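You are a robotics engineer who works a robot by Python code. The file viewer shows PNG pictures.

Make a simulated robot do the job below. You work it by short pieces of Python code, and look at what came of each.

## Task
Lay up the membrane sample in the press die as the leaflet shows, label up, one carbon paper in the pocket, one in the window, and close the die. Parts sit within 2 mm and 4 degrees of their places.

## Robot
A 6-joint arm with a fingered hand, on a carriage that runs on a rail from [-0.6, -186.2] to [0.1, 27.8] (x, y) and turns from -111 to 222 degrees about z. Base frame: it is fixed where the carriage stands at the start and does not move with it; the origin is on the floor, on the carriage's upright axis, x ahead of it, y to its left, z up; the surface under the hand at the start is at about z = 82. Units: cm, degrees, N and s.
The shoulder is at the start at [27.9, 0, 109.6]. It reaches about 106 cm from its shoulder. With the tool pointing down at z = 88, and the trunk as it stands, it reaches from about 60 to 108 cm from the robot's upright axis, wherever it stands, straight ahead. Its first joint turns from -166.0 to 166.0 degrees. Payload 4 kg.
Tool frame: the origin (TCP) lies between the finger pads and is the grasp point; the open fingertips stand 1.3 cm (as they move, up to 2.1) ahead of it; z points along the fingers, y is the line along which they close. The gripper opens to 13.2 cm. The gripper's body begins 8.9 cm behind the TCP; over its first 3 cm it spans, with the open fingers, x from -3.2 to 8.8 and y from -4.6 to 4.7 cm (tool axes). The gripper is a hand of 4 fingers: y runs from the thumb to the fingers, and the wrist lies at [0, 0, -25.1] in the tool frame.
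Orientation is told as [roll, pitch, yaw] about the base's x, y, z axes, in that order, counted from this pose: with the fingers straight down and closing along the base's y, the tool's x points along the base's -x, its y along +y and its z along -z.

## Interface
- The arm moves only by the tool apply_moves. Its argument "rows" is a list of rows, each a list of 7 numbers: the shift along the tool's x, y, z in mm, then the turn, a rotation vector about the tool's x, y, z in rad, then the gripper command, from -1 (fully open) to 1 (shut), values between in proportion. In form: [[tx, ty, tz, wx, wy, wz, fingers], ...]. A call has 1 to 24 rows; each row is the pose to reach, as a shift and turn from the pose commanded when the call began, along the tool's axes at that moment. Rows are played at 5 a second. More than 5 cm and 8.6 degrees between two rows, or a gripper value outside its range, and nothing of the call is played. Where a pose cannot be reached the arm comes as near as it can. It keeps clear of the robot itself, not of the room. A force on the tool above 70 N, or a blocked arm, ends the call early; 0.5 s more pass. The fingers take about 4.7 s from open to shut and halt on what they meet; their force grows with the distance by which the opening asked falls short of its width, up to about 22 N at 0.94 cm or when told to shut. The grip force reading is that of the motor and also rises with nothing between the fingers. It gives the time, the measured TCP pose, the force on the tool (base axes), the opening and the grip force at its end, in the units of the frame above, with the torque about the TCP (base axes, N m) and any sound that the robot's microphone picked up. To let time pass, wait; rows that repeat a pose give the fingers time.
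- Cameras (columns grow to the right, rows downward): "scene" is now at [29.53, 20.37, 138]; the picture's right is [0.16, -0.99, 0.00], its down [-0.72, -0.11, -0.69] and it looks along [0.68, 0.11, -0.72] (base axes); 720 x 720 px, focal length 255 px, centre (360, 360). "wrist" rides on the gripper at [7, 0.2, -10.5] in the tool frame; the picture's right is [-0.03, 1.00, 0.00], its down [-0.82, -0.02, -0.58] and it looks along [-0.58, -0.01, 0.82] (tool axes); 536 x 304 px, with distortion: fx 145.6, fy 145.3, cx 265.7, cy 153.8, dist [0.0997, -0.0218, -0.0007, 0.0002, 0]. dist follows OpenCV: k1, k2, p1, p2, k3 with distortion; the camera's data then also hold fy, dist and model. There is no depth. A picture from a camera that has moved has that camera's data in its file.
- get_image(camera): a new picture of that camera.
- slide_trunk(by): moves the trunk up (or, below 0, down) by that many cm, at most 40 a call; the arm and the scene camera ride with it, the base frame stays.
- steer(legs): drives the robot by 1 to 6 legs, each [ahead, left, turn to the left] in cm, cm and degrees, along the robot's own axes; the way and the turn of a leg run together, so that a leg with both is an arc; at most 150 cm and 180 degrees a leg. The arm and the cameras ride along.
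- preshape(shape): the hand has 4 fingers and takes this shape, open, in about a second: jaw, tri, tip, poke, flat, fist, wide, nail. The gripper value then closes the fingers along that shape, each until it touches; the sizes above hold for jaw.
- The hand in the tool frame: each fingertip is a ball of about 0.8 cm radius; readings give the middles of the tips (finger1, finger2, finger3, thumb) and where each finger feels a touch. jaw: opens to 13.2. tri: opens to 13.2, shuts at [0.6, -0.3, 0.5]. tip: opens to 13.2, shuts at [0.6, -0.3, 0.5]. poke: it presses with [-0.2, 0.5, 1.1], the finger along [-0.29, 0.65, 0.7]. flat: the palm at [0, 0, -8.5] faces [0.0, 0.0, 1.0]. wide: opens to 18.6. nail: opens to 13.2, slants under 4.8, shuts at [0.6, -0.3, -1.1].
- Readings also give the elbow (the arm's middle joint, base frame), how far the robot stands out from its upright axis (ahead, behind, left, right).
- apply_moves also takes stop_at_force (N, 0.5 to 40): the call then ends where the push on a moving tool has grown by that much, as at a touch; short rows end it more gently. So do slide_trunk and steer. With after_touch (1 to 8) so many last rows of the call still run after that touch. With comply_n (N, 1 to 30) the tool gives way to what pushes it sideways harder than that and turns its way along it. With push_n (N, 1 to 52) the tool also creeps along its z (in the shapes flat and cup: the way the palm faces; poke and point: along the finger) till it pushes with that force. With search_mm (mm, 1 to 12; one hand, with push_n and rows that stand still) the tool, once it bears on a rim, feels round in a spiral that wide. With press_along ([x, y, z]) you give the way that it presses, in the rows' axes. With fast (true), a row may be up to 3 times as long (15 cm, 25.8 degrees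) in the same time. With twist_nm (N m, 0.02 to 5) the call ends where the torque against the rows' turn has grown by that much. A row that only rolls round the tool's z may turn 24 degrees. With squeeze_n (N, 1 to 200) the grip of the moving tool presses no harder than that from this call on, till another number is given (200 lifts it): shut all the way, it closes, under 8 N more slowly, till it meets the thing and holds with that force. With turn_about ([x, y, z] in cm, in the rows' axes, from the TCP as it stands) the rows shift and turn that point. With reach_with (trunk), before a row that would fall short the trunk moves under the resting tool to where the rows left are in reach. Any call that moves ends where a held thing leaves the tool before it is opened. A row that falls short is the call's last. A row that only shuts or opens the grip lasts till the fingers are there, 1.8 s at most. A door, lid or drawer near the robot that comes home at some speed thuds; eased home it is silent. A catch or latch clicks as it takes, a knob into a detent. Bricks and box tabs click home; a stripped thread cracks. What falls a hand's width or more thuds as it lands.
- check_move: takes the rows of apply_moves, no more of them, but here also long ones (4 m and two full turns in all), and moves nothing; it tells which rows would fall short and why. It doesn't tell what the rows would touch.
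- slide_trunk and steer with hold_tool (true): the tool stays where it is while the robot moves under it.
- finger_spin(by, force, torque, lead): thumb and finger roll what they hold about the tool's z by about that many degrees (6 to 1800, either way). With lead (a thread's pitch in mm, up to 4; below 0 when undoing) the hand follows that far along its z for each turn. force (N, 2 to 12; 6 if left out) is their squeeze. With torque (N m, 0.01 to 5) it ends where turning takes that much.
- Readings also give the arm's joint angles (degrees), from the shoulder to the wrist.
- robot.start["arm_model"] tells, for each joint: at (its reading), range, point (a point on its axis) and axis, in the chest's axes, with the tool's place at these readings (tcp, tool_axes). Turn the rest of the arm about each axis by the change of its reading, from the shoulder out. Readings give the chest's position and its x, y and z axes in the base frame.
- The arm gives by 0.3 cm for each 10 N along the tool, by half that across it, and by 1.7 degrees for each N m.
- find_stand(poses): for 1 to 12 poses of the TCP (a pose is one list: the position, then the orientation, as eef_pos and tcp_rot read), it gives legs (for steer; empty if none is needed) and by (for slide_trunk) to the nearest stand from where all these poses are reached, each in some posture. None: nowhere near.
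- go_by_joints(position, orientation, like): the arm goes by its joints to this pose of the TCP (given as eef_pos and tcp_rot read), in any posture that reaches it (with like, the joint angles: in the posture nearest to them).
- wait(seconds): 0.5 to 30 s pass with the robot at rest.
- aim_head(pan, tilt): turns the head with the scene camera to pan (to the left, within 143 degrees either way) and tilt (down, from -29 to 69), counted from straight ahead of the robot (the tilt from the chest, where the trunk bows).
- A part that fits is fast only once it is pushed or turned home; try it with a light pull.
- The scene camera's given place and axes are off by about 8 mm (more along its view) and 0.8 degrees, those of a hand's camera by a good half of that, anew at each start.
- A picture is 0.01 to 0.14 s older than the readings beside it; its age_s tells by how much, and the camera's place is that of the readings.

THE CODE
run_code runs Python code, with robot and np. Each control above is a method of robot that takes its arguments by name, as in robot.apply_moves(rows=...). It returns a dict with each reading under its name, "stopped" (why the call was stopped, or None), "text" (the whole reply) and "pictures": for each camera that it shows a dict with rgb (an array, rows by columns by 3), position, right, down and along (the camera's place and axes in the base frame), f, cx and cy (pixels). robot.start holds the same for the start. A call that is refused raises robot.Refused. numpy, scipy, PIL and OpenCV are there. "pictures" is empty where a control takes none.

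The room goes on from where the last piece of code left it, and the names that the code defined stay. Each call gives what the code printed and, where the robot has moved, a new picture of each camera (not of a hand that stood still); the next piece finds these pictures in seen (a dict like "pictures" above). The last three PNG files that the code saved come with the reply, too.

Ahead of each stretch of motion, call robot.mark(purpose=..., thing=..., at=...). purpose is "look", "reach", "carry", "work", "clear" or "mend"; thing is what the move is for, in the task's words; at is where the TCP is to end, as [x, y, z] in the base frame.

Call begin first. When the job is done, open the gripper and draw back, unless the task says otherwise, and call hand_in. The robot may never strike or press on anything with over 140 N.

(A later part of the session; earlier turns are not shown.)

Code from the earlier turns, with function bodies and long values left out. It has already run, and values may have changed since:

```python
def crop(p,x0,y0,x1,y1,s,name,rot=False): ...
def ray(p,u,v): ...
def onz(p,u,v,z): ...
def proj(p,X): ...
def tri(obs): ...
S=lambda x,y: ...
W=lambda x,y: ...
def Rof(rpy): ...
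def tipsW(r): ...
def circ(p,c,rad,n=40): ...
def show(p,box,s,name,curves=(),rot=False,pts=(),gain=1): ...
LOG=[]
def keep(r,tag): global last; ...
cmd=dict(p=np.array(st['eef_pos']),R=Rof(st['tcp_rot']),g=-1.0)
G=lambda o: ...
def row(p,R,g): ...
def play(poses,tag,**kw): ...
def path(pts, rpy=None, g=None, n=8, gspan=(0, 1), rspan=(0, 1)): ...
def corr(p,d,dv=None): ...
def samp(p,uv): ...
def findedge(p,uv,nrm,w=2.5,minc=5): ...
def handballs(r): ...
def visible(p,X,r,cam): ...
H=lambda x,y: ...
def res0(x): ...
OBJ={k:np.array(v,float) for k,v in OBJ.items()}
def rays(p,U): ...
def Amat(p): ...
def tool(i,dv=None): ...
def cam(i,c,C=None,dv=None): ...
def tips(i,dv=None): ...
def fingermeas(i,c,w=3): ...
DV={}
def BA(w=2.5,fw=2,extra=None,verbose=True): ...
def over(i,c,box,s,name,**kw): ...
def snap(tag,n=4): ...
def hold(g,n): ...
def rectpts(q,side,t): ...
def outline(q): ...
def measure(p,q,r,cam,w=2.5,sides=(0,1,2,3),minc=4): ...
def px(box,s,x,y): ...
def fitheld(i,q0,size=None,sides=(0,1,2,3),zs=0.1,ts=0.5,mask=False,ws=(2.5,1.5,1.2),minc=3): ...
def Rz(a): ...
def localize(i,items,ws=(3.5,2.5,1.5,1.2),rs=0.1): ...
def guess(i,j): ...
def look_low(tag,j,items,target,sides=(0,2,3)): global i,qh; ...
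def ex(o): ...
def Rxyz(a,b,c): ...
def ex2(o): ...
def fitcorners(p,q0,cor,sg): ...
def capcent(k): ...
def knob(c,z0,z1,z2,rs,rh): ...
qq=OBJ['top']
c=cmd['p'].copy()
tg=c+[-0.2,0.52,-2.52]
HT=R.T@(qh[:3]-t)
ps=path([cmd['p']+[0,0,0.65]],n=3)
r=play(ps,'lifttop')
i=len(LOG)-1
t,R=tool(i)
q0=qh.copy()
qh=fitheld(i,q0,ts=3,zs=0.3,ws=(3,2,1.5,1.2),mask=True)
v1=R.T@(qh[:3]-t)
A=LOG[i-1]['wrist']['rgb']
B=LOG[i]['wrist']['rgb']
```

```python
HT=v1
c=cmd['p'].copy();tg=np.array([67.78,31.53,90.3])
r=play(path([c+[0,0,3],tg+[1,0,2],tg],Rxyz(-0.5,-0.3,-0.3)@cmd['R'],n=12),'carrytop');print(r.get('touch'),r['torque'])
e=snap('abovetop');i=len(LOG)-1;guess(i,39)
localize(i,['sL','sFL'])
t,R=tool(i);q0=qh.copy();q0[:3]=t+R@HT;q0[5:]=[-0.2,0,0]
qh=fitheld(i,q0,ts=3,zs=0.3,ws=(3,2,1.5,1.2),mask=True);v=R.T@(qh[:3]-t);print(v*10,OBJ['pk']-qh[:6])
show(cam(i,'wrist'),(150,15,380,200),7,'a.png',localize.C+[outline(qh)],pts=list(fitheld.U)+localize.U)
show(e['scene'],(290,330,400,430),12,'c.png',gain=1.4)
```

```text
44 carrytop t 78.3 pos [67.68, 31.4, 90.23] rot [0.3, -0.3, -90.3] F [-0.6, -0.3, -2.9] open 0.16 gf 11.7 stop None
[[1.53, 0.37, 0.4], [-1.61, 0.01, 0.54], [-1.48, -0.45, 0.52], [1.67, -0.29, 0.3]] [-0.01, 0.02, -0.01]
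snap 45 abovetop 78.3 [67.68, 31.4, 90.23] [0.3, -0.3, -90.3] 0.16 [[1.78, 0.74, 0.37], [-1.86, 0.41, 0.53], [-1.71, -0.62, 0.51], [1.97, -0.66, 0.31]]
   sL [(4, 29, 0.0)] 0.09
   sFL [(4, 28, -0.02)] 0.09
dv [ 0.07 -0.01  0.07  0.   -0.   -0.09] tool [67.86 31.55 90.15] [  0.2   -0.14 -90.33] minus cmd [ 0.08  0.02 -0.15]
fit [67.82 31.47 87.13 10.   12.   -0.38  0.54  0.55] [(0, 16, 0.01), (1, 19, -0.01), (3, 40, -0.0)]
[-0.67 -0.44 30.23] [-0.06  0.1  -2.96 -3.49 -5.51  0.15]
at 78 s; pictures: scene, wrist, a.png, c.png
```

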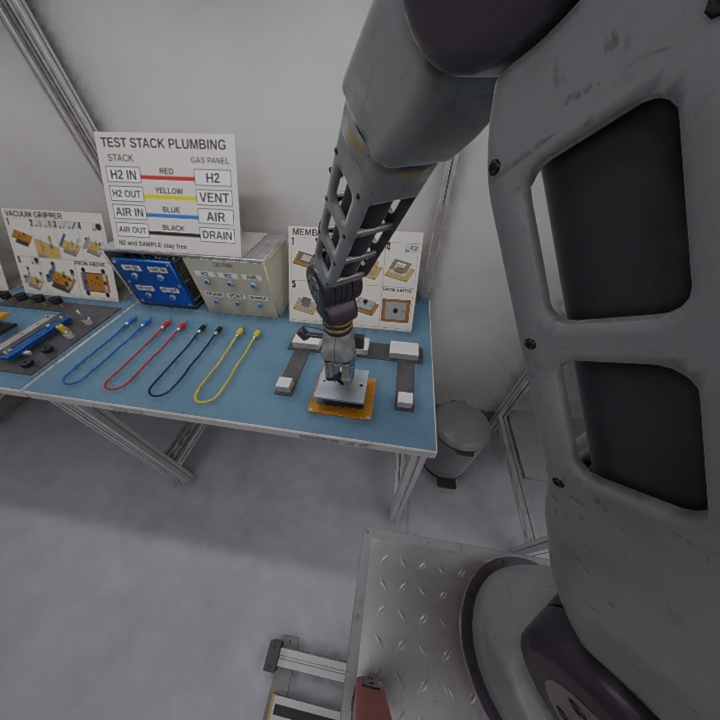

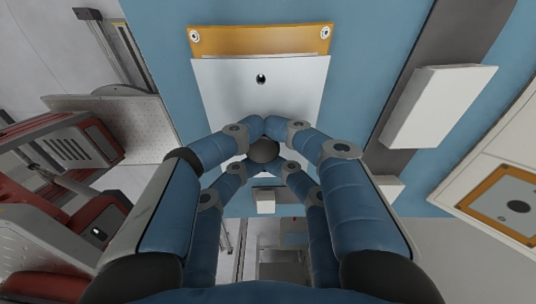

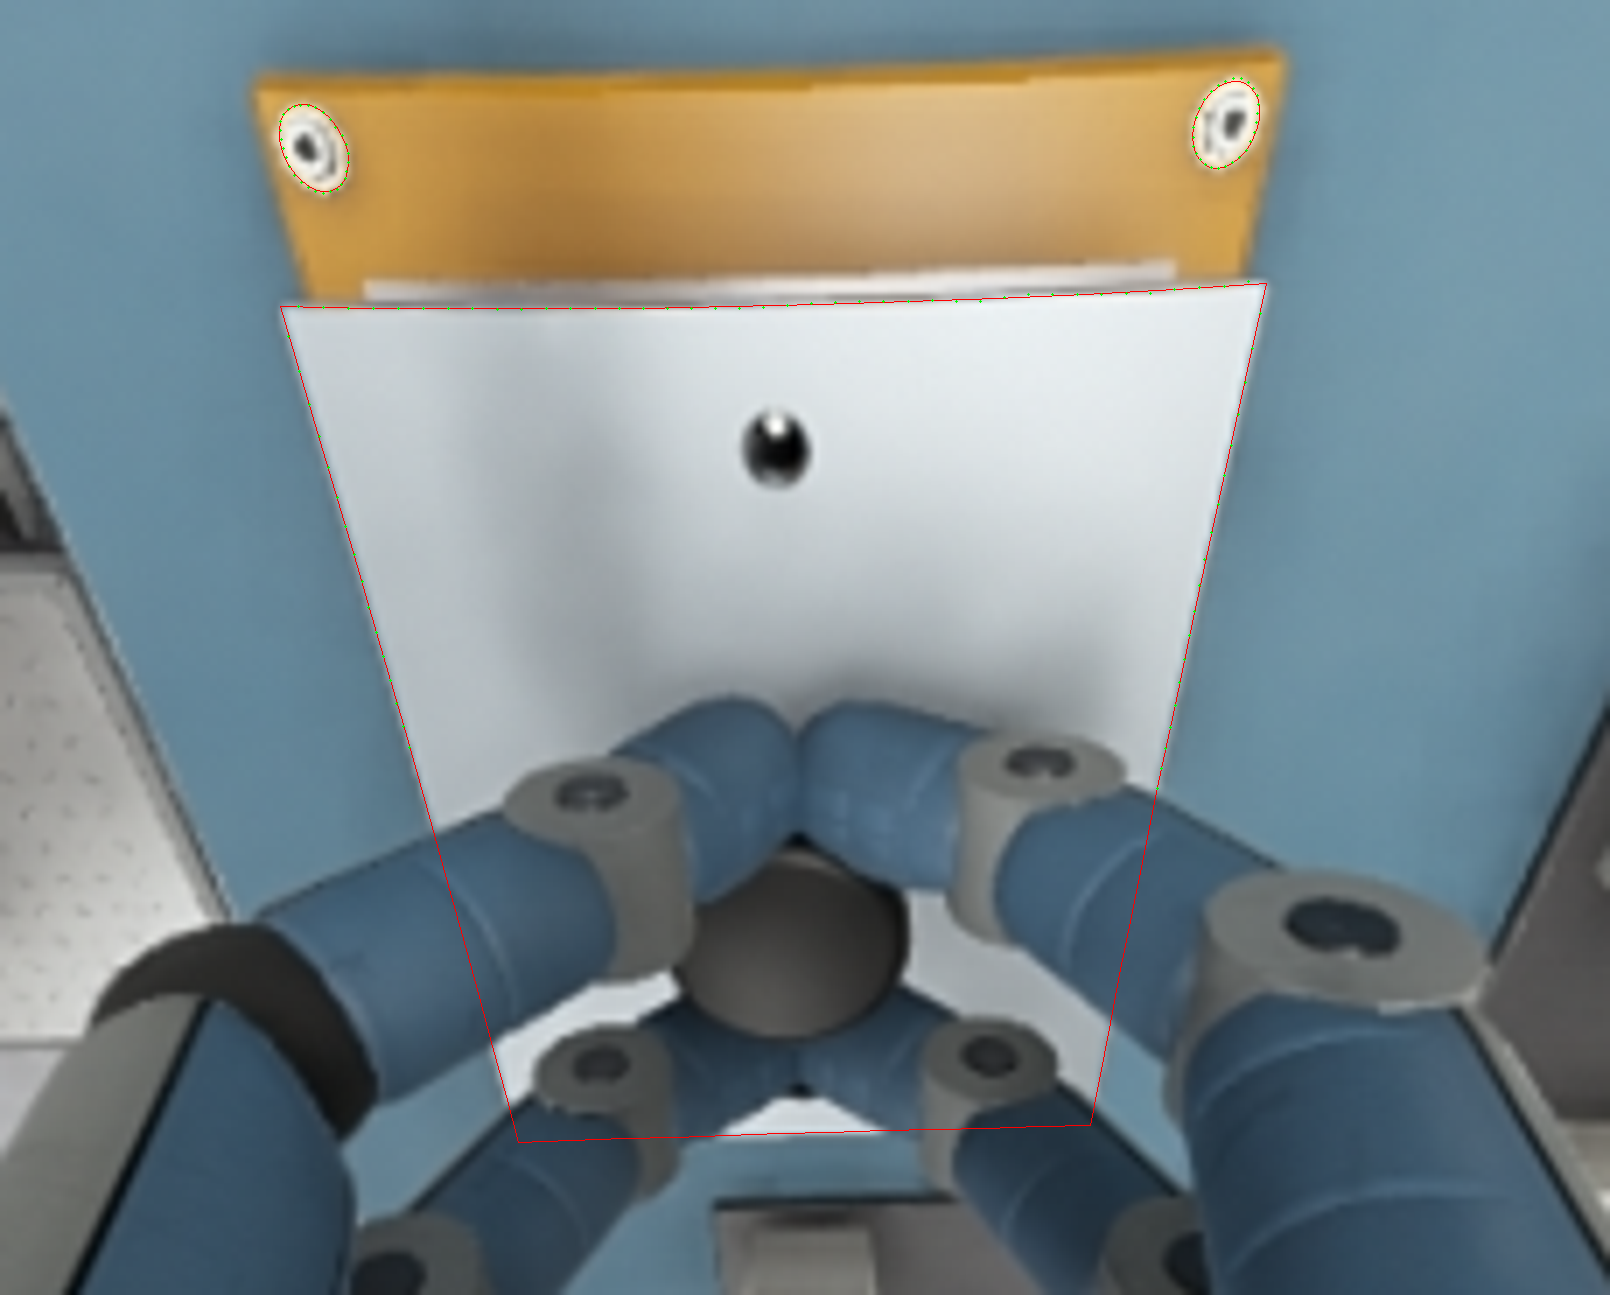

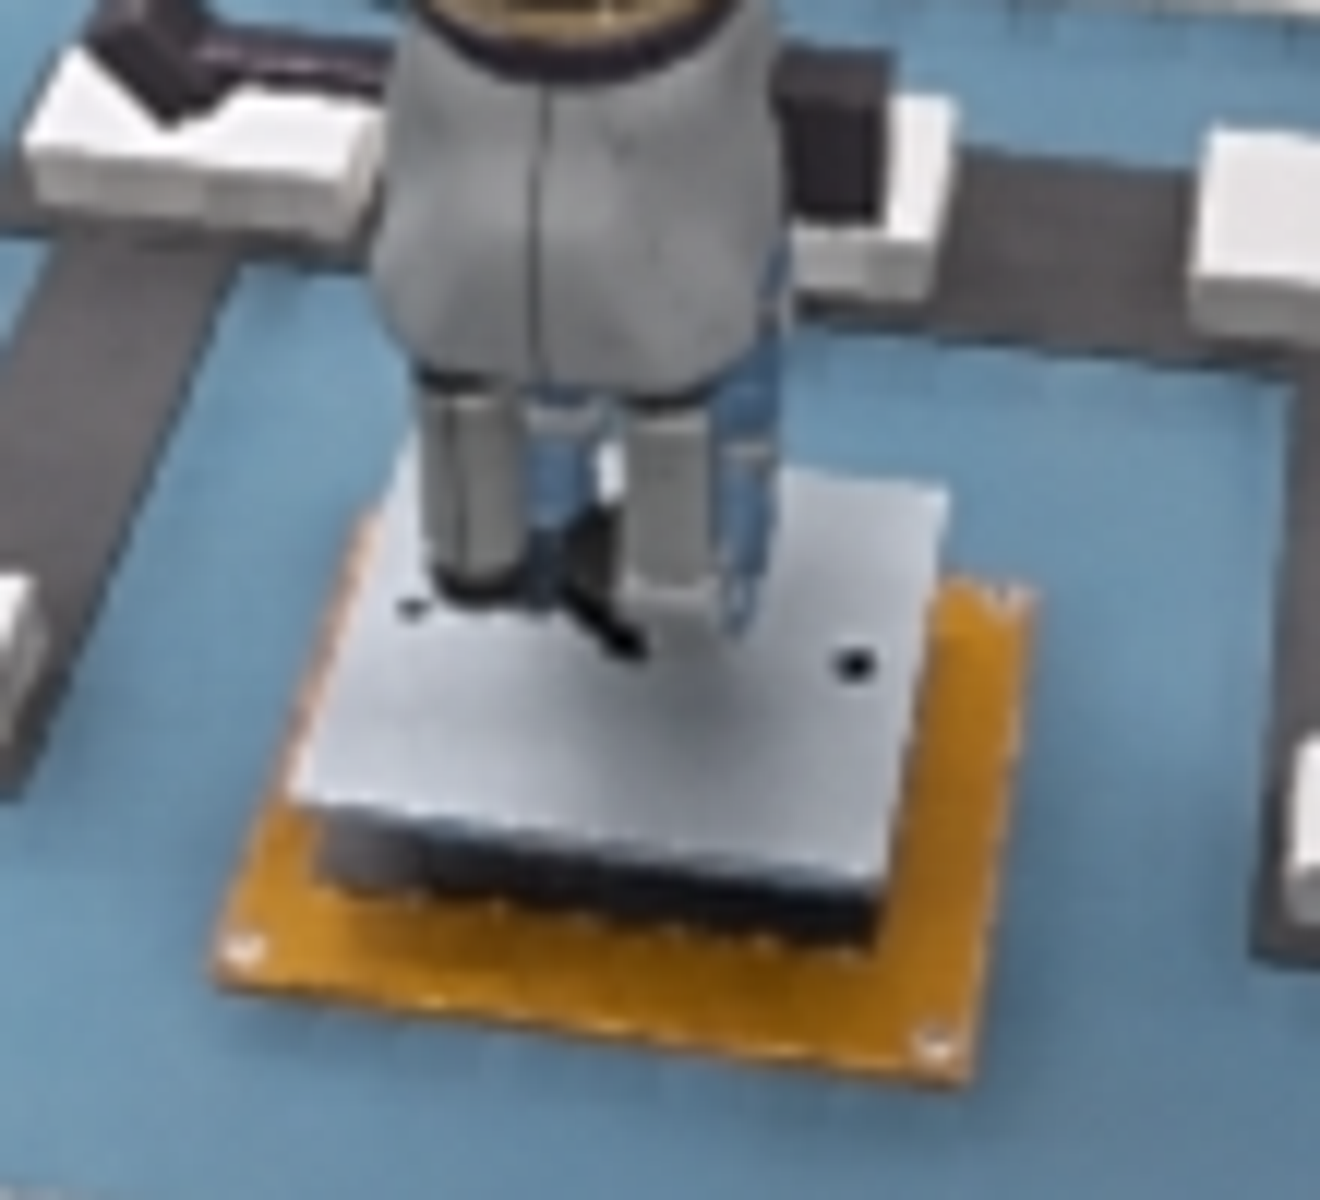

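```python
HT=v
c=cmd['p'].copy();tg=c+[-0.055,0.07,-2.25]
r=play(path([tg+[0,0,2.0],tg+[0,0,1.5],tg],n=9),'lowertop',stop_at_force=5);print(r.get('touch'),r['torque'])
e=snap('lowtop');i=len(LOG)-1;DV[i]=DV[i-1].copy()
localize(i,['sL','sFL'])
t,R=tool(i);q0=qh.copy();q0[:3]=t+R@HT;q0[5:]=[-0.2,0,0]
qh=fitheld(i,q0,ts=3,zs=0.3,ws=(3,2,1.5,1.2),mask=True);v=R.T@(qh[:3]-t);print(v*10,OBJ['pk']-qh[:6])
show(cam(i,'wrist'),(150,15,380,200),7,'a.png',localize.C,pts=list(fitheld.U)+localize.U)
show(e['scene'],(290,330,400,430),12,'c.png',gain=1.4)
```

```text
45 lowertop t 80.6 pos [67.73, 31.5, 87.97] rot [0.3, -0.4, -90.3] F [0.9, -4.8, -0.4] open 0.16 gf 11.7 stop None
[[1.51, 0.38, 0.43], [-1.59, 0.16, 0.5], [-1.45, -0.36, 0.44], [1.56, -0.23, 0.42]] [-0.07, 0.02, 0.01]
snap 46 lowtop 80.6 [67.73, 31.5, 87.97] [0.3, -0.4, -90.3] 0.16 [[1.78, 0.74, 0.37], [-1.86, 0.41, 0.53], [-1.84, -0.66, 0.4], [1.97, -0.66, 0.31]]
   sL [(4, 33, 0.04)] 0.09
   sFL [(4, 33, -0.15)] 0.17
dv [-0.06  0.04 -0.1  -0.    0.01 -0.11] tool [67.81 31.67 88.  ] [  0.04  -0.28 -90.37] minus cmd [ 0.09  0.07 -0.05]
fit [67.73 31.57 85.02 10.   12.   -0.27 -0.38  0.8 ] [(0, 17, 0.0), (1, 18, 0.02), (3, 40, 0.01)]
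[-0.86 -0.82 29.8 ] [ 0.03  0.   -0.85 -3.49 -5.51  0.05]
at 81 s; pictures: scene, wrist, a.png, c.png
```

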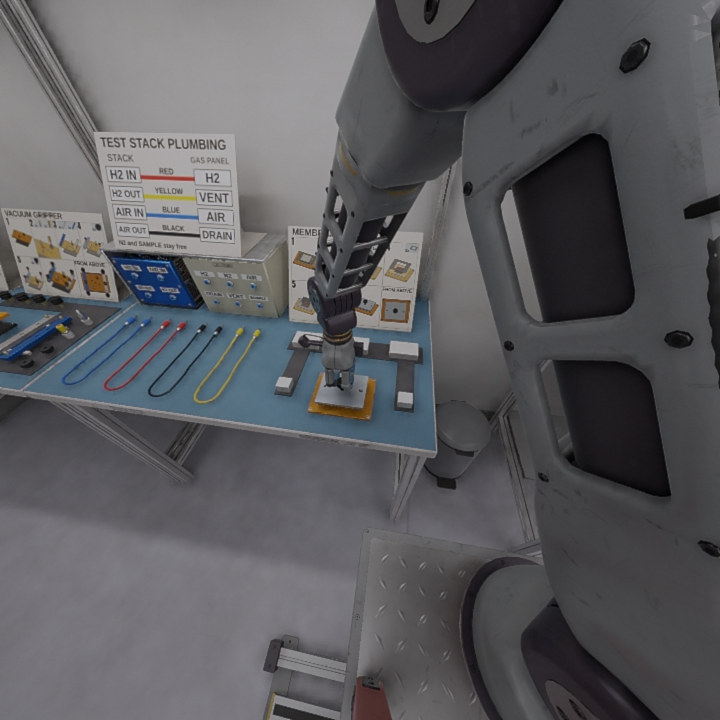

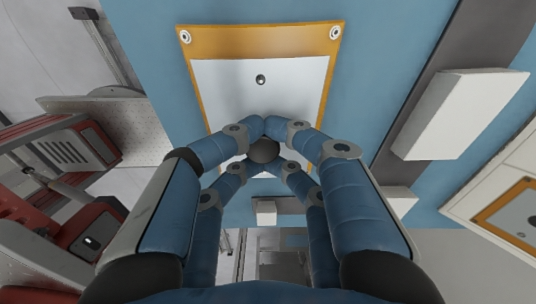

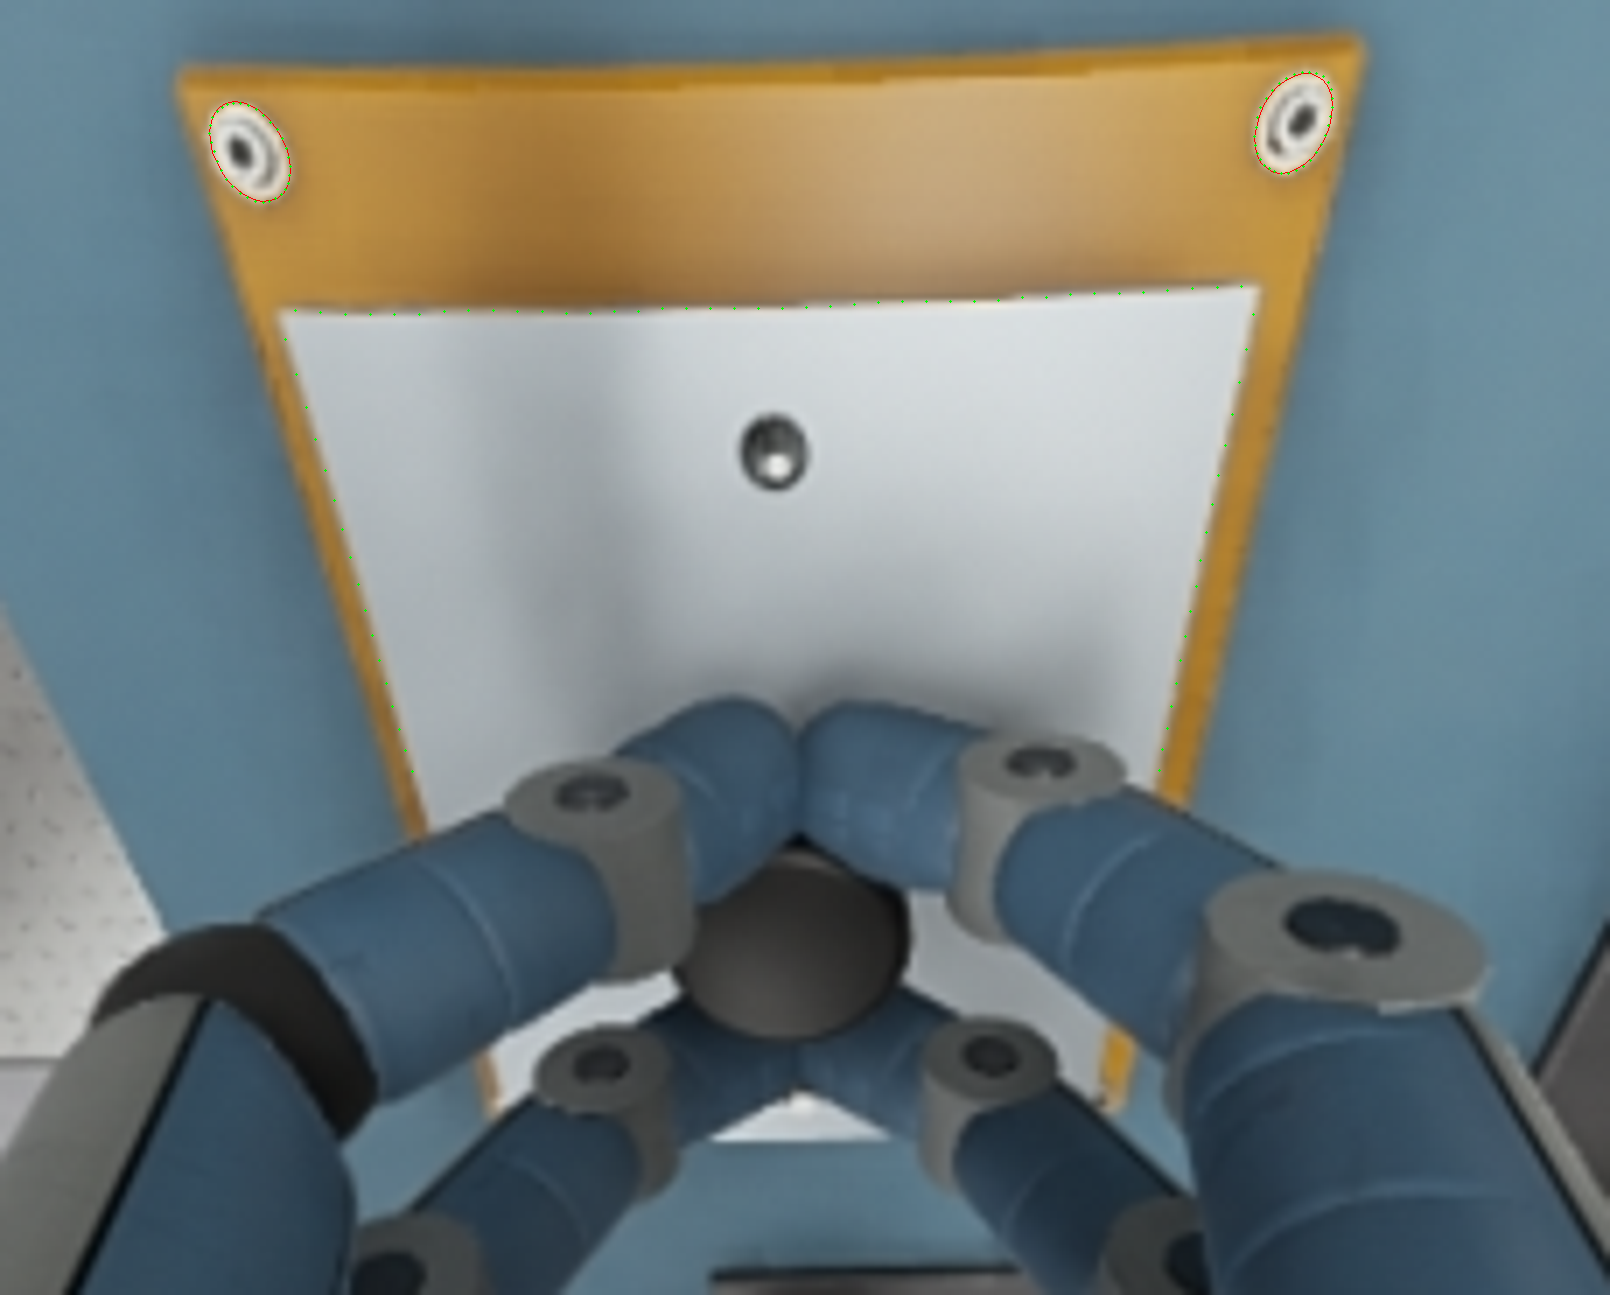

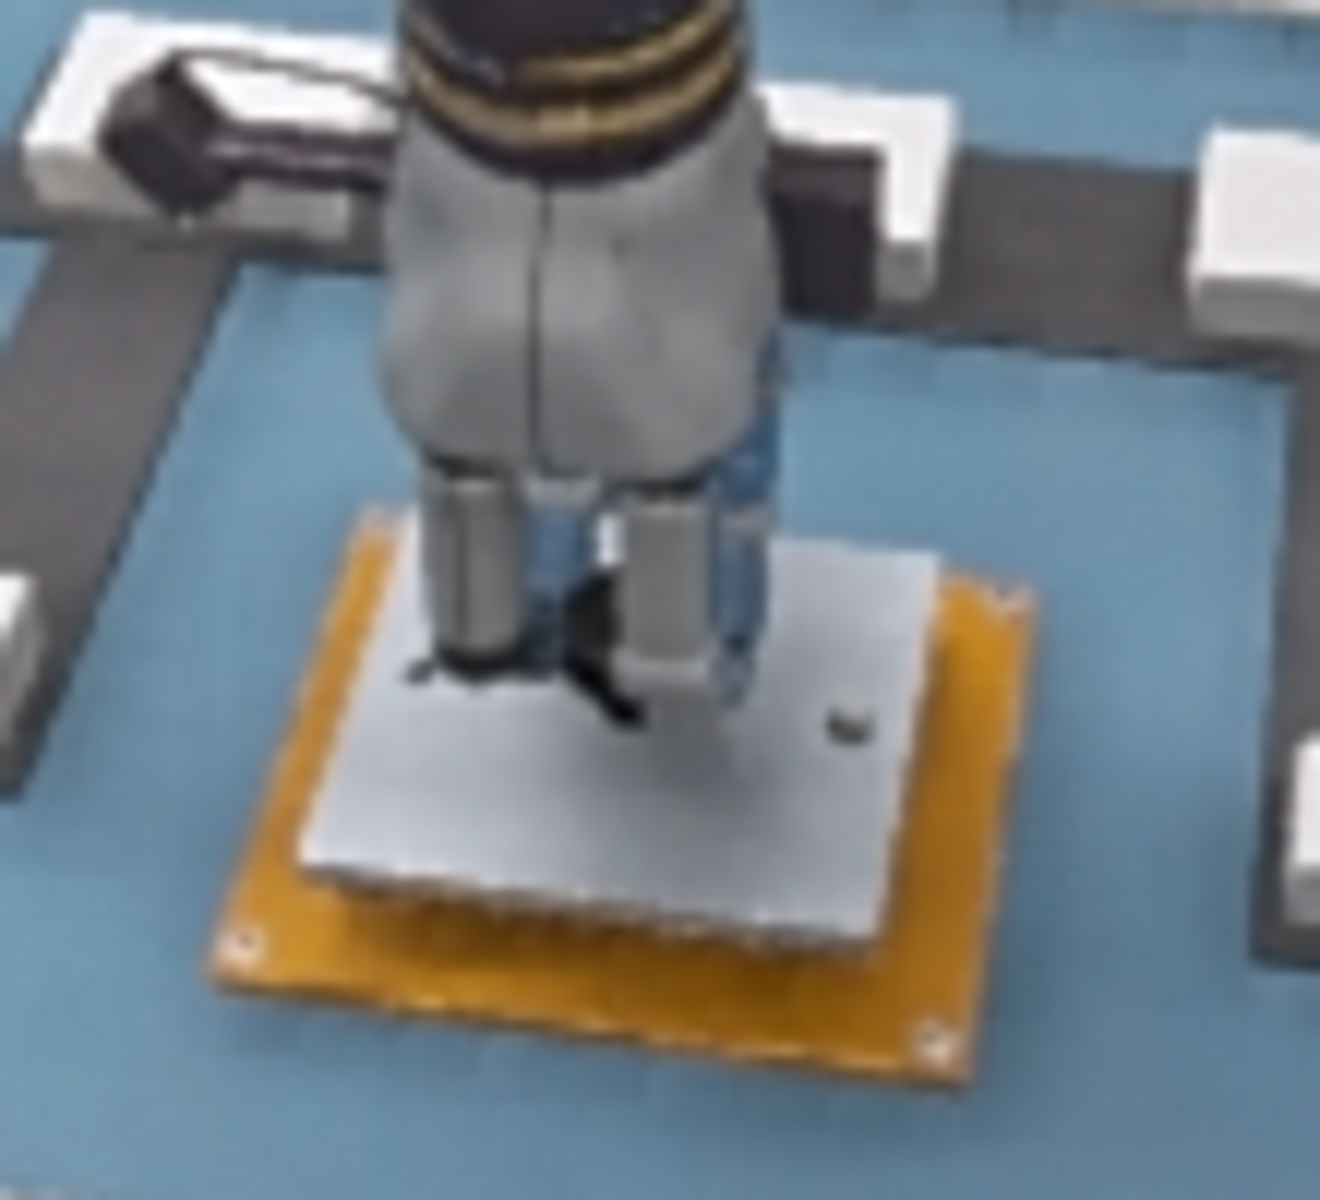

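```python
robot.mark(purpose='clear',thing='top plate of the die',at=[66.0,38.0,101.0])
r=play(hold(G(3.2),3),'reltop');print(r.get('touch'),r['torque']);print(r['text'][-150:])
e=snap('reltop');i=len(LOG)-1;guess(i,i-1)
localize(i,['sL','sFL'])
qtop=fitheld(i,qh,ts=3,zs=0.3,ws=(3,2,1.5,1.2),mask=True);print(OBJ['pk']-qtop[:6])
fitheld(42,OBJ['top'],ts=3,zs=0.3,ws=(3,2,1.5,1.2),mask=True)
show(cam(i,'wrist'),(150,15,380,200),7,'a.png')
```

```text
46 reltop t 83.0 pos [67.73, 31.49, 87.98] rot [0.3, -0.3, -90.3] F [0.0, 0.1, 1.0] open 3.33 gf 0.1 stop None
None [-0.04, 0.0, 0.01]
, 30.0, 50.8, 209.3]
chest position: [27.88, 0.03, 109.51]
chest axes: [[1.0, 0.0, 0.0], [0.0, 1.0, 0.0], [0.0, 0.0, 1.0]]
head pan, tilt: [9.0, 46.4]
snap 47 reltop 83.0 [67.73, 31.49, 87.98] [0.3, -0.3, -90.3] 3.33 [[1.75, 2.42, 0.46], [-1.8, 2.41, 0.47], [-1.8, -2.42, 0.43], [1.9, -2.47, 0.48]]
   sL [(4, 33, 0.05)] 0.08
   sFL [(4, 32, -0.07)] 0.16
dv [-0.06  0.03 -0.12 -0.    0.01 -0.11] tool [67.82 31.67 87.99] [  0.08  -0.18 -90.35] minus cmd [ 0.1   0.07 -0.06]
fit [67.72 31.57 85.   10.   12.   -0.29 -0.44  0.52] [(0, 16, 0.0), (1, 15, -0.01), (2, 21, 0.0), (3, 40, 0.01)]
[ 0.05  0.   -0.83 -3.49 -5.51  0.06]
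fit [85.64 32.73 85.4  10.   12.   -0.2  -0.27 -0.55] [(0, 15, 0.0), (1, 15, -0.01), (2, 20, -0.01), (3, 40, 0.02)]
at 83 s; pictures: scene, wrist, a.png
```

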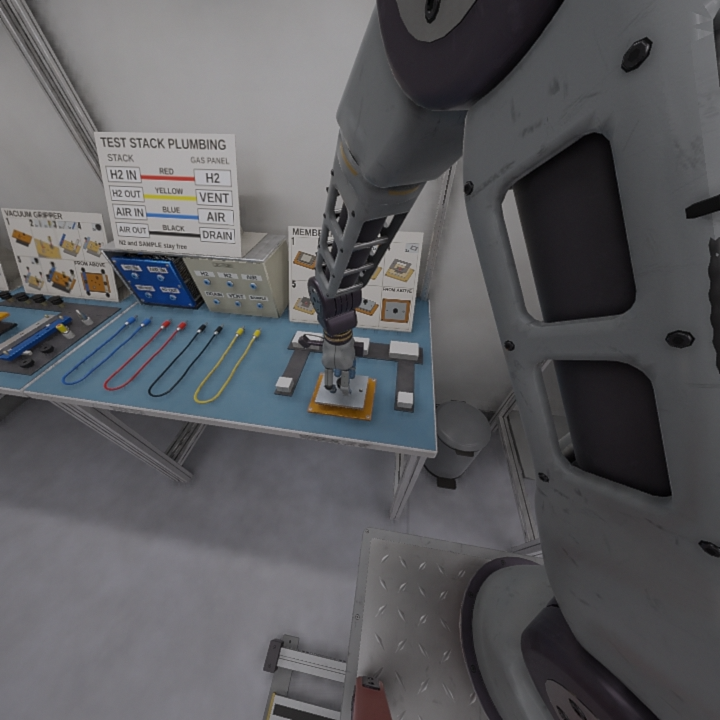

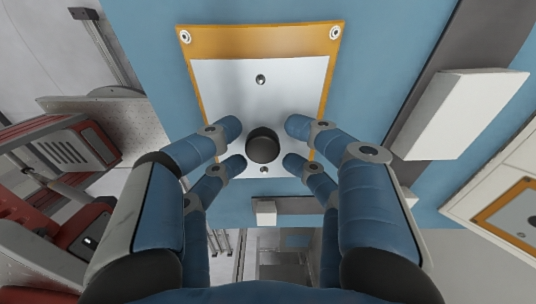

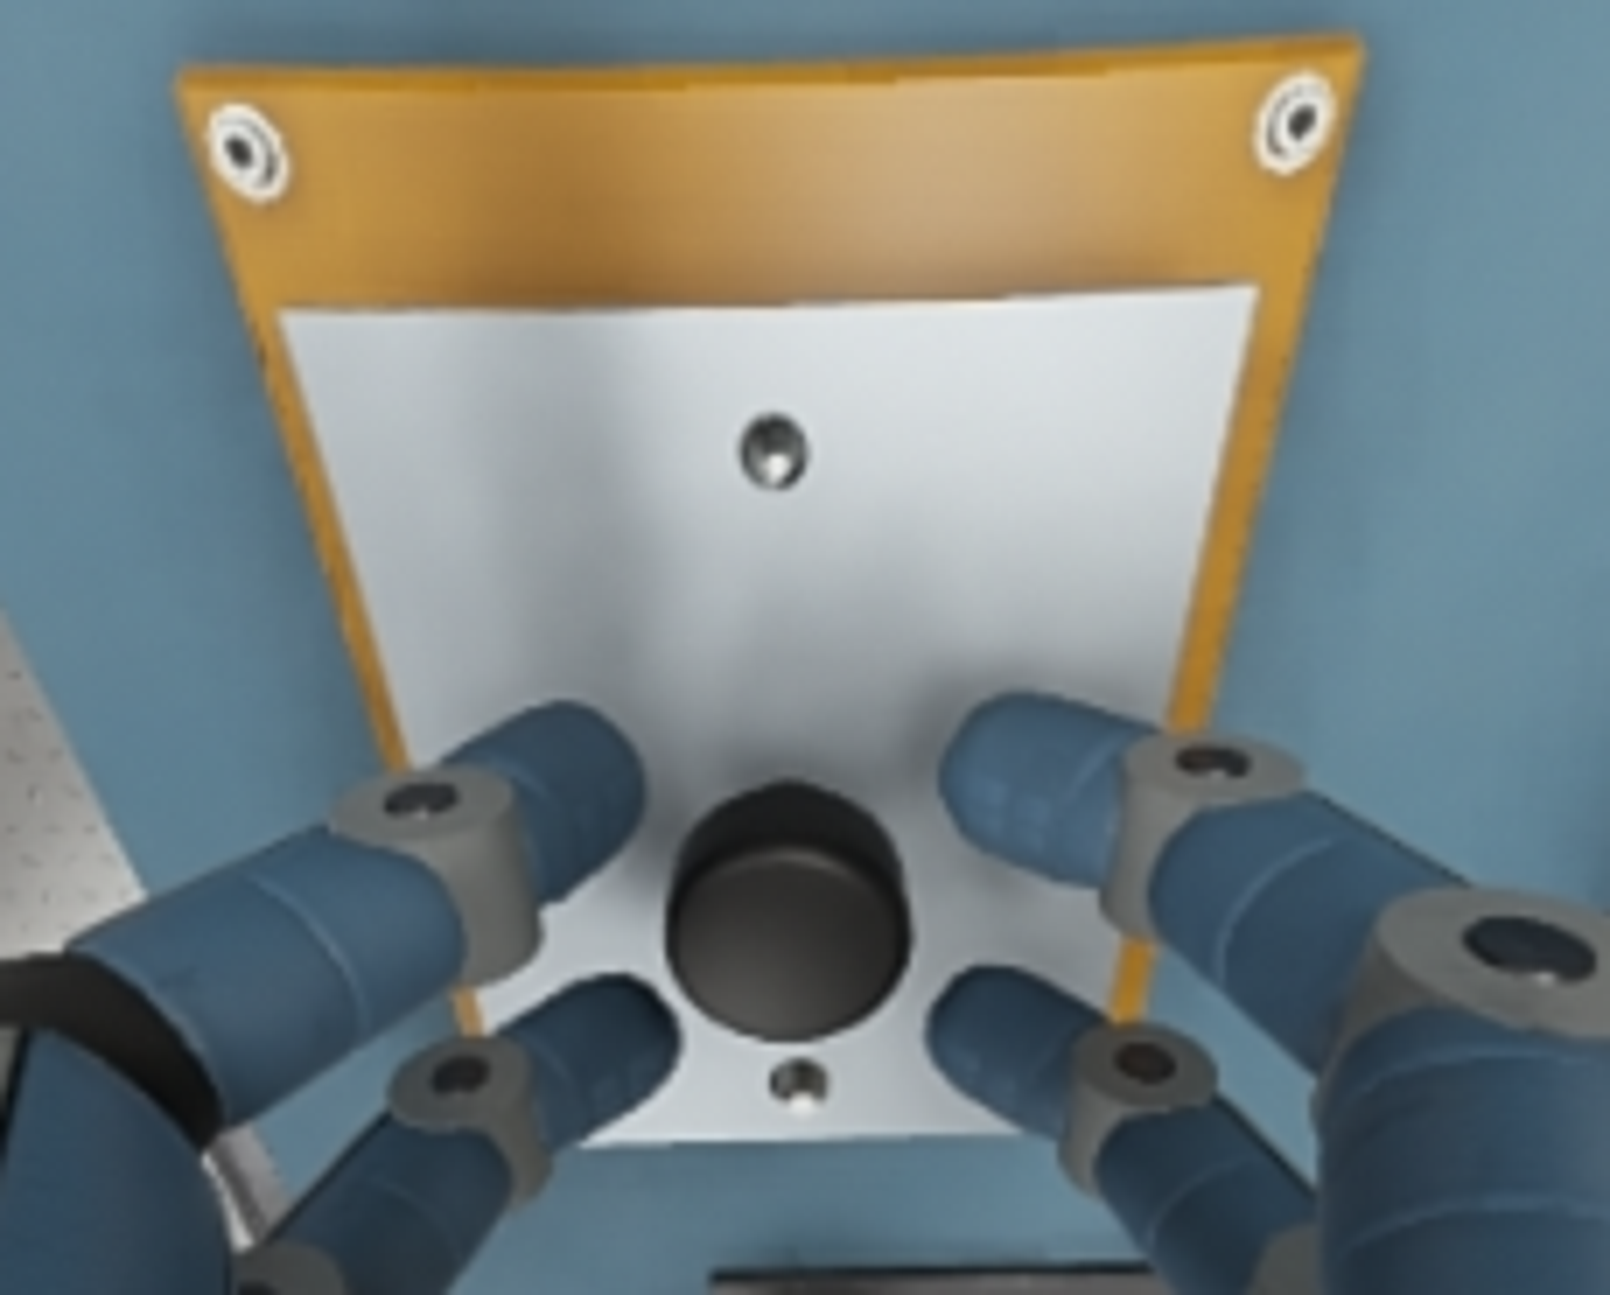

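```python
c=cmd['p'].copy();tg=np.array([65.5,44.0,101.0])
robot.mark(purpose='clear',thing='top plate of the die',at=[float(x) for x in tg])
r=play(path([c+[0,0,9],tg],g=-1,n=16,gspan=(0,0.8)),'away')
e=snap('end');i=len(LOG)-1;guess(i,i-1)
localize(i,['sL','sFL'])
q=fitheld(i,qtop,ts=3,zs=0.3,ws=(1.5,1.2),mask=True);print(OBJ['pk']-q[:6])
u,v=proj(cam(i,'wrist'),q[:3])[0].astype(int)
show(cam(i,'wrist'),(u-55,v-50,u+55,v+40),13,'a.png',gain=1.2)
show(e['scene'],(260,315,440,430),8,'b.png',gain=1.4)
crop(np.clip(128+2*(e['scene']['rgb']-LOG[0]['scene']['rgb'].astype(float)),0,255),0,100,480,480,3,'c.png')
```

```text
47 away t 86.6 pos [65.43, 43.99, 100.81] rot [0.3, -0.3, -90.3] F [0.8, -0.8, 0.0] open 13.14 gf 0.0 stop None
snap 48 end 86.6 [65.43, 43.99, 100.81] [0.3, -0.3, -90.3] 13.14 [[1.8, 7.44, 0.52], [-1.81, 7.42, 0.49], [-1.84, -7.4, 0.46], [1.89, -7.35, 0.47]]
   sL [(4, 9, 0.37)] 0.37
   sFL [(4, 7, 0.14)] 0.14
dv [ 0.06  0.02 -0.01  0.   -0.01 -0.  ] tool [ 65.55  44.06 100.89] [  0.11  -0.19 -90.21] minus cmd [ 0.05  0.06 -0.11]
fit [67.68 31.54 84.95 10.   12.   -0.17 -0.43 -0.04] [(0, 29, -0.01), (1, 30, 0.0), (2, 27, -0.03), (3, 34, -0.02)]
[ 0.09  0.03 -0.78 -3.49 -5.51 -0.06]
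at 87 s; pictures: scene, wrist, a.png, b.png, c.png
```

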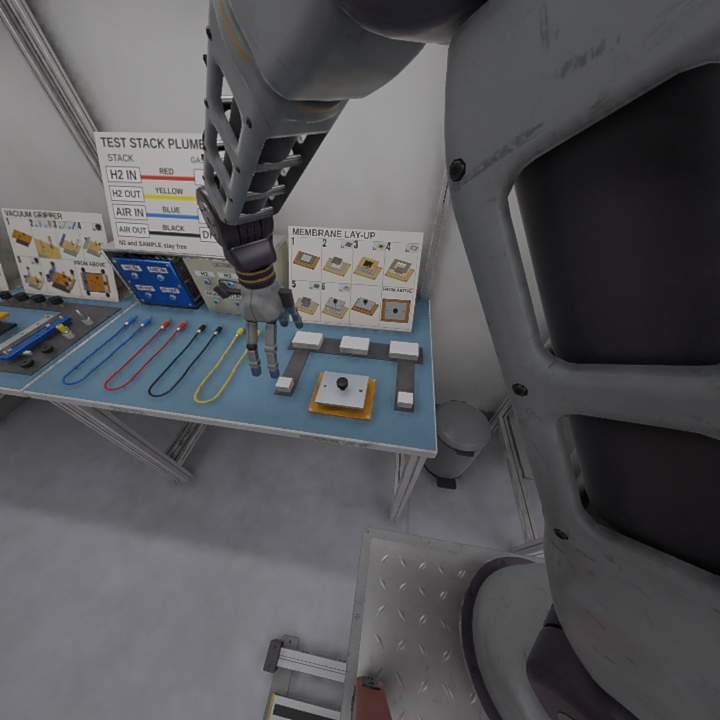

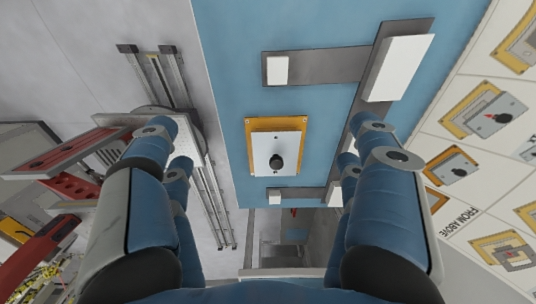

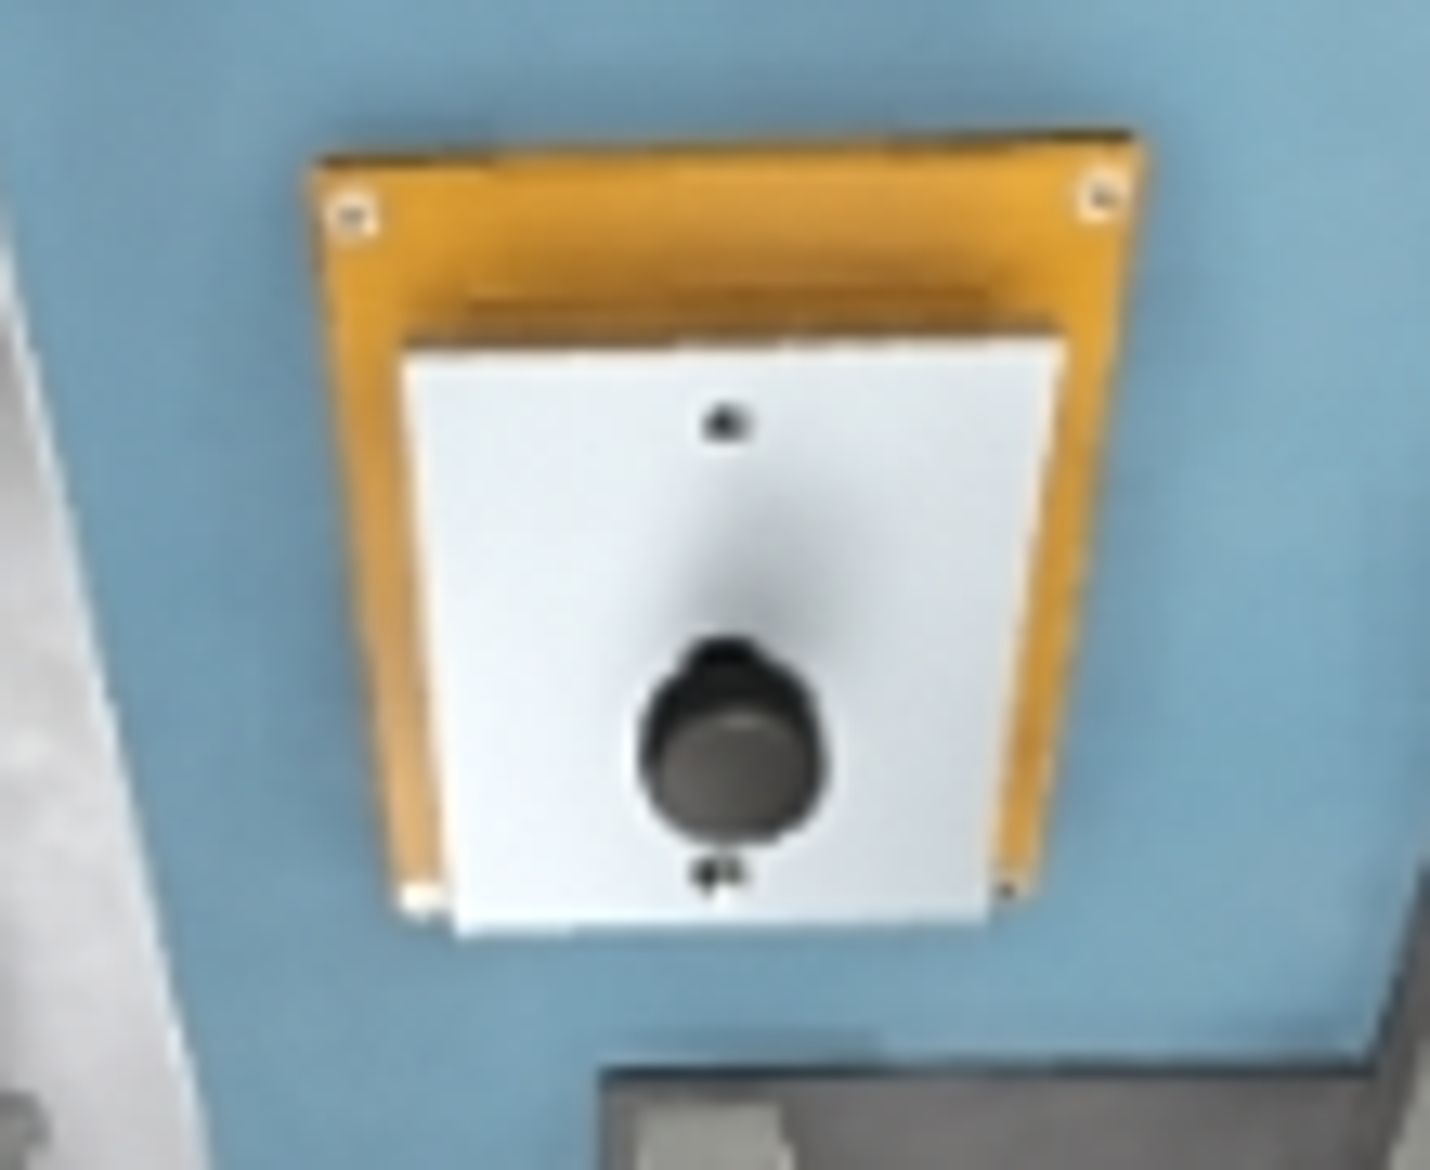

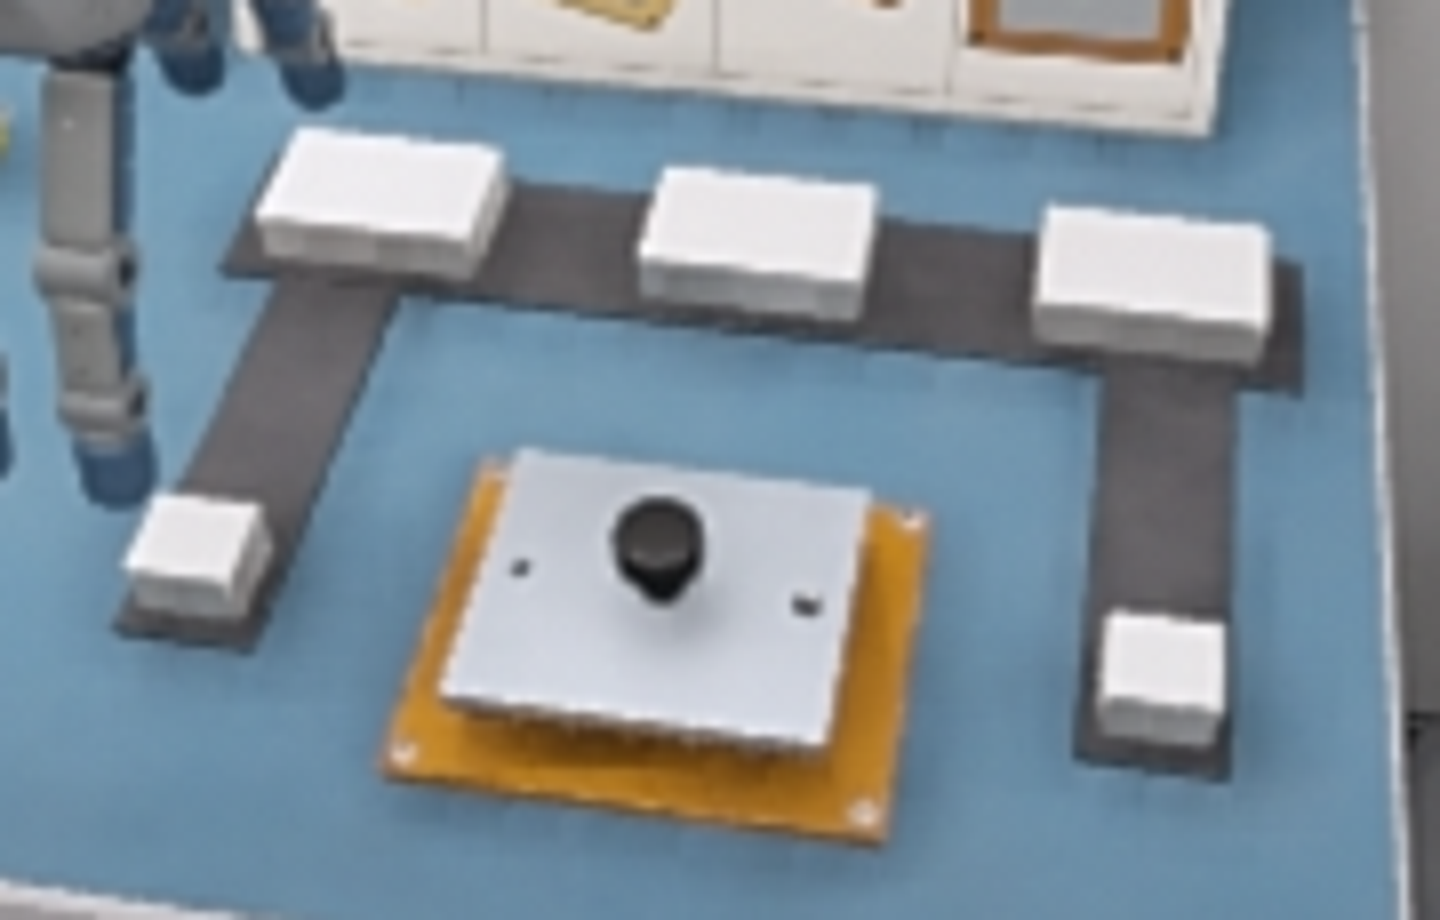

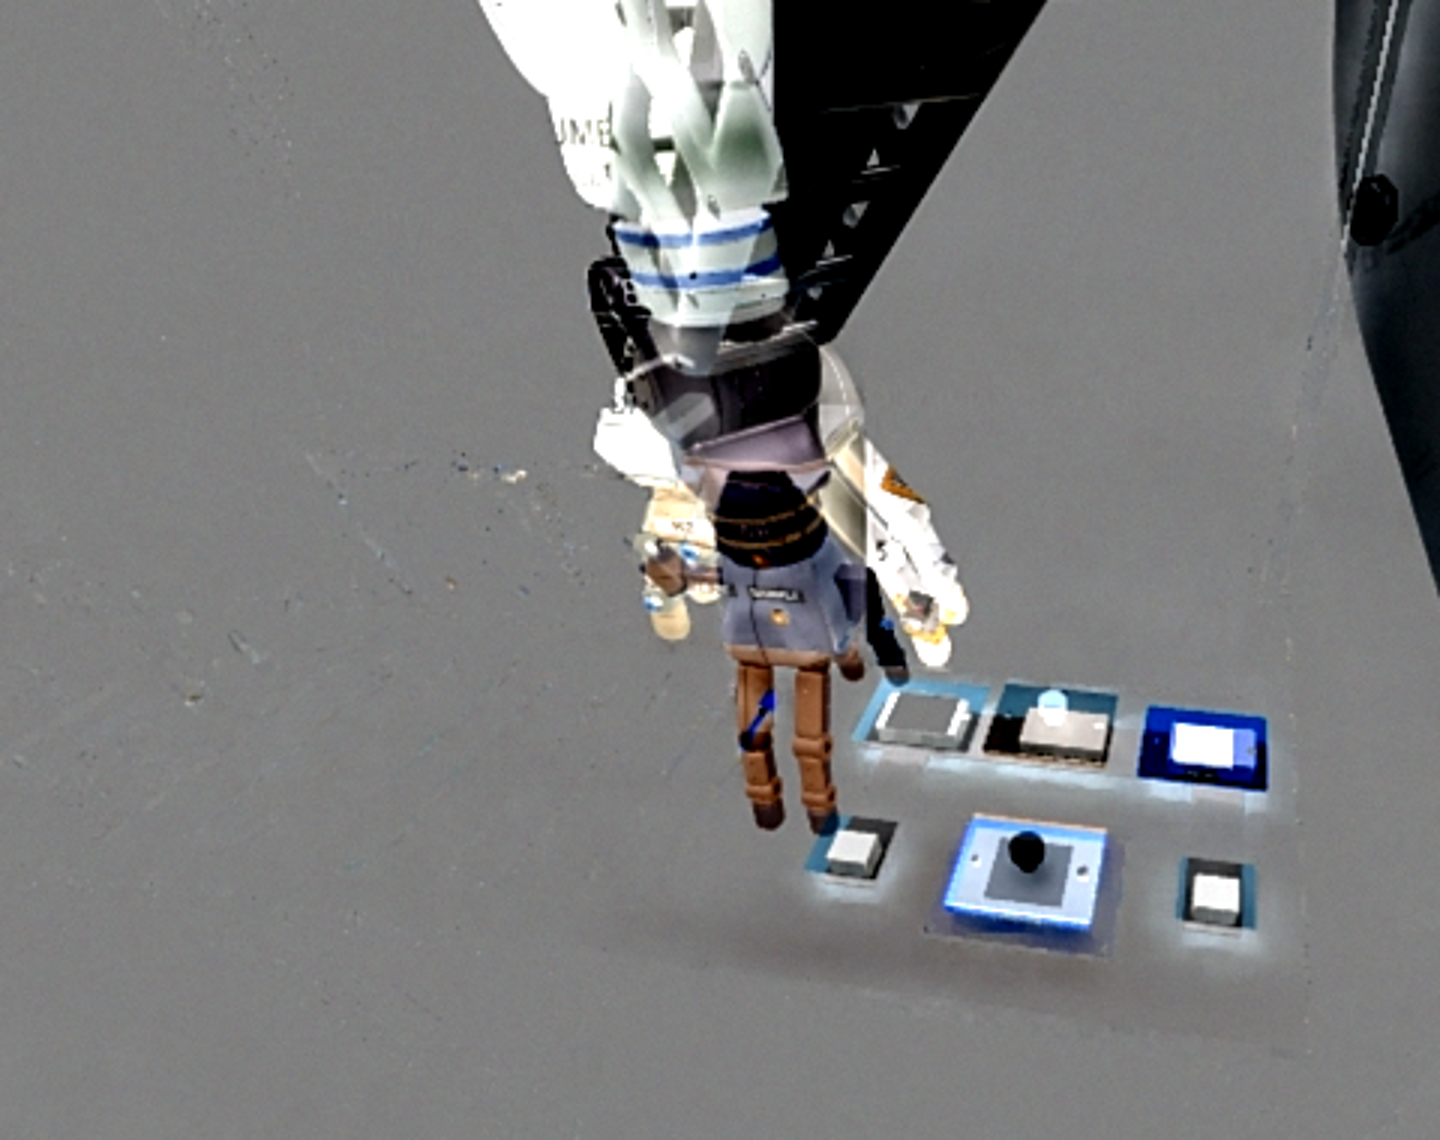

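Request:
hand_in()

```text
Handed in.
```

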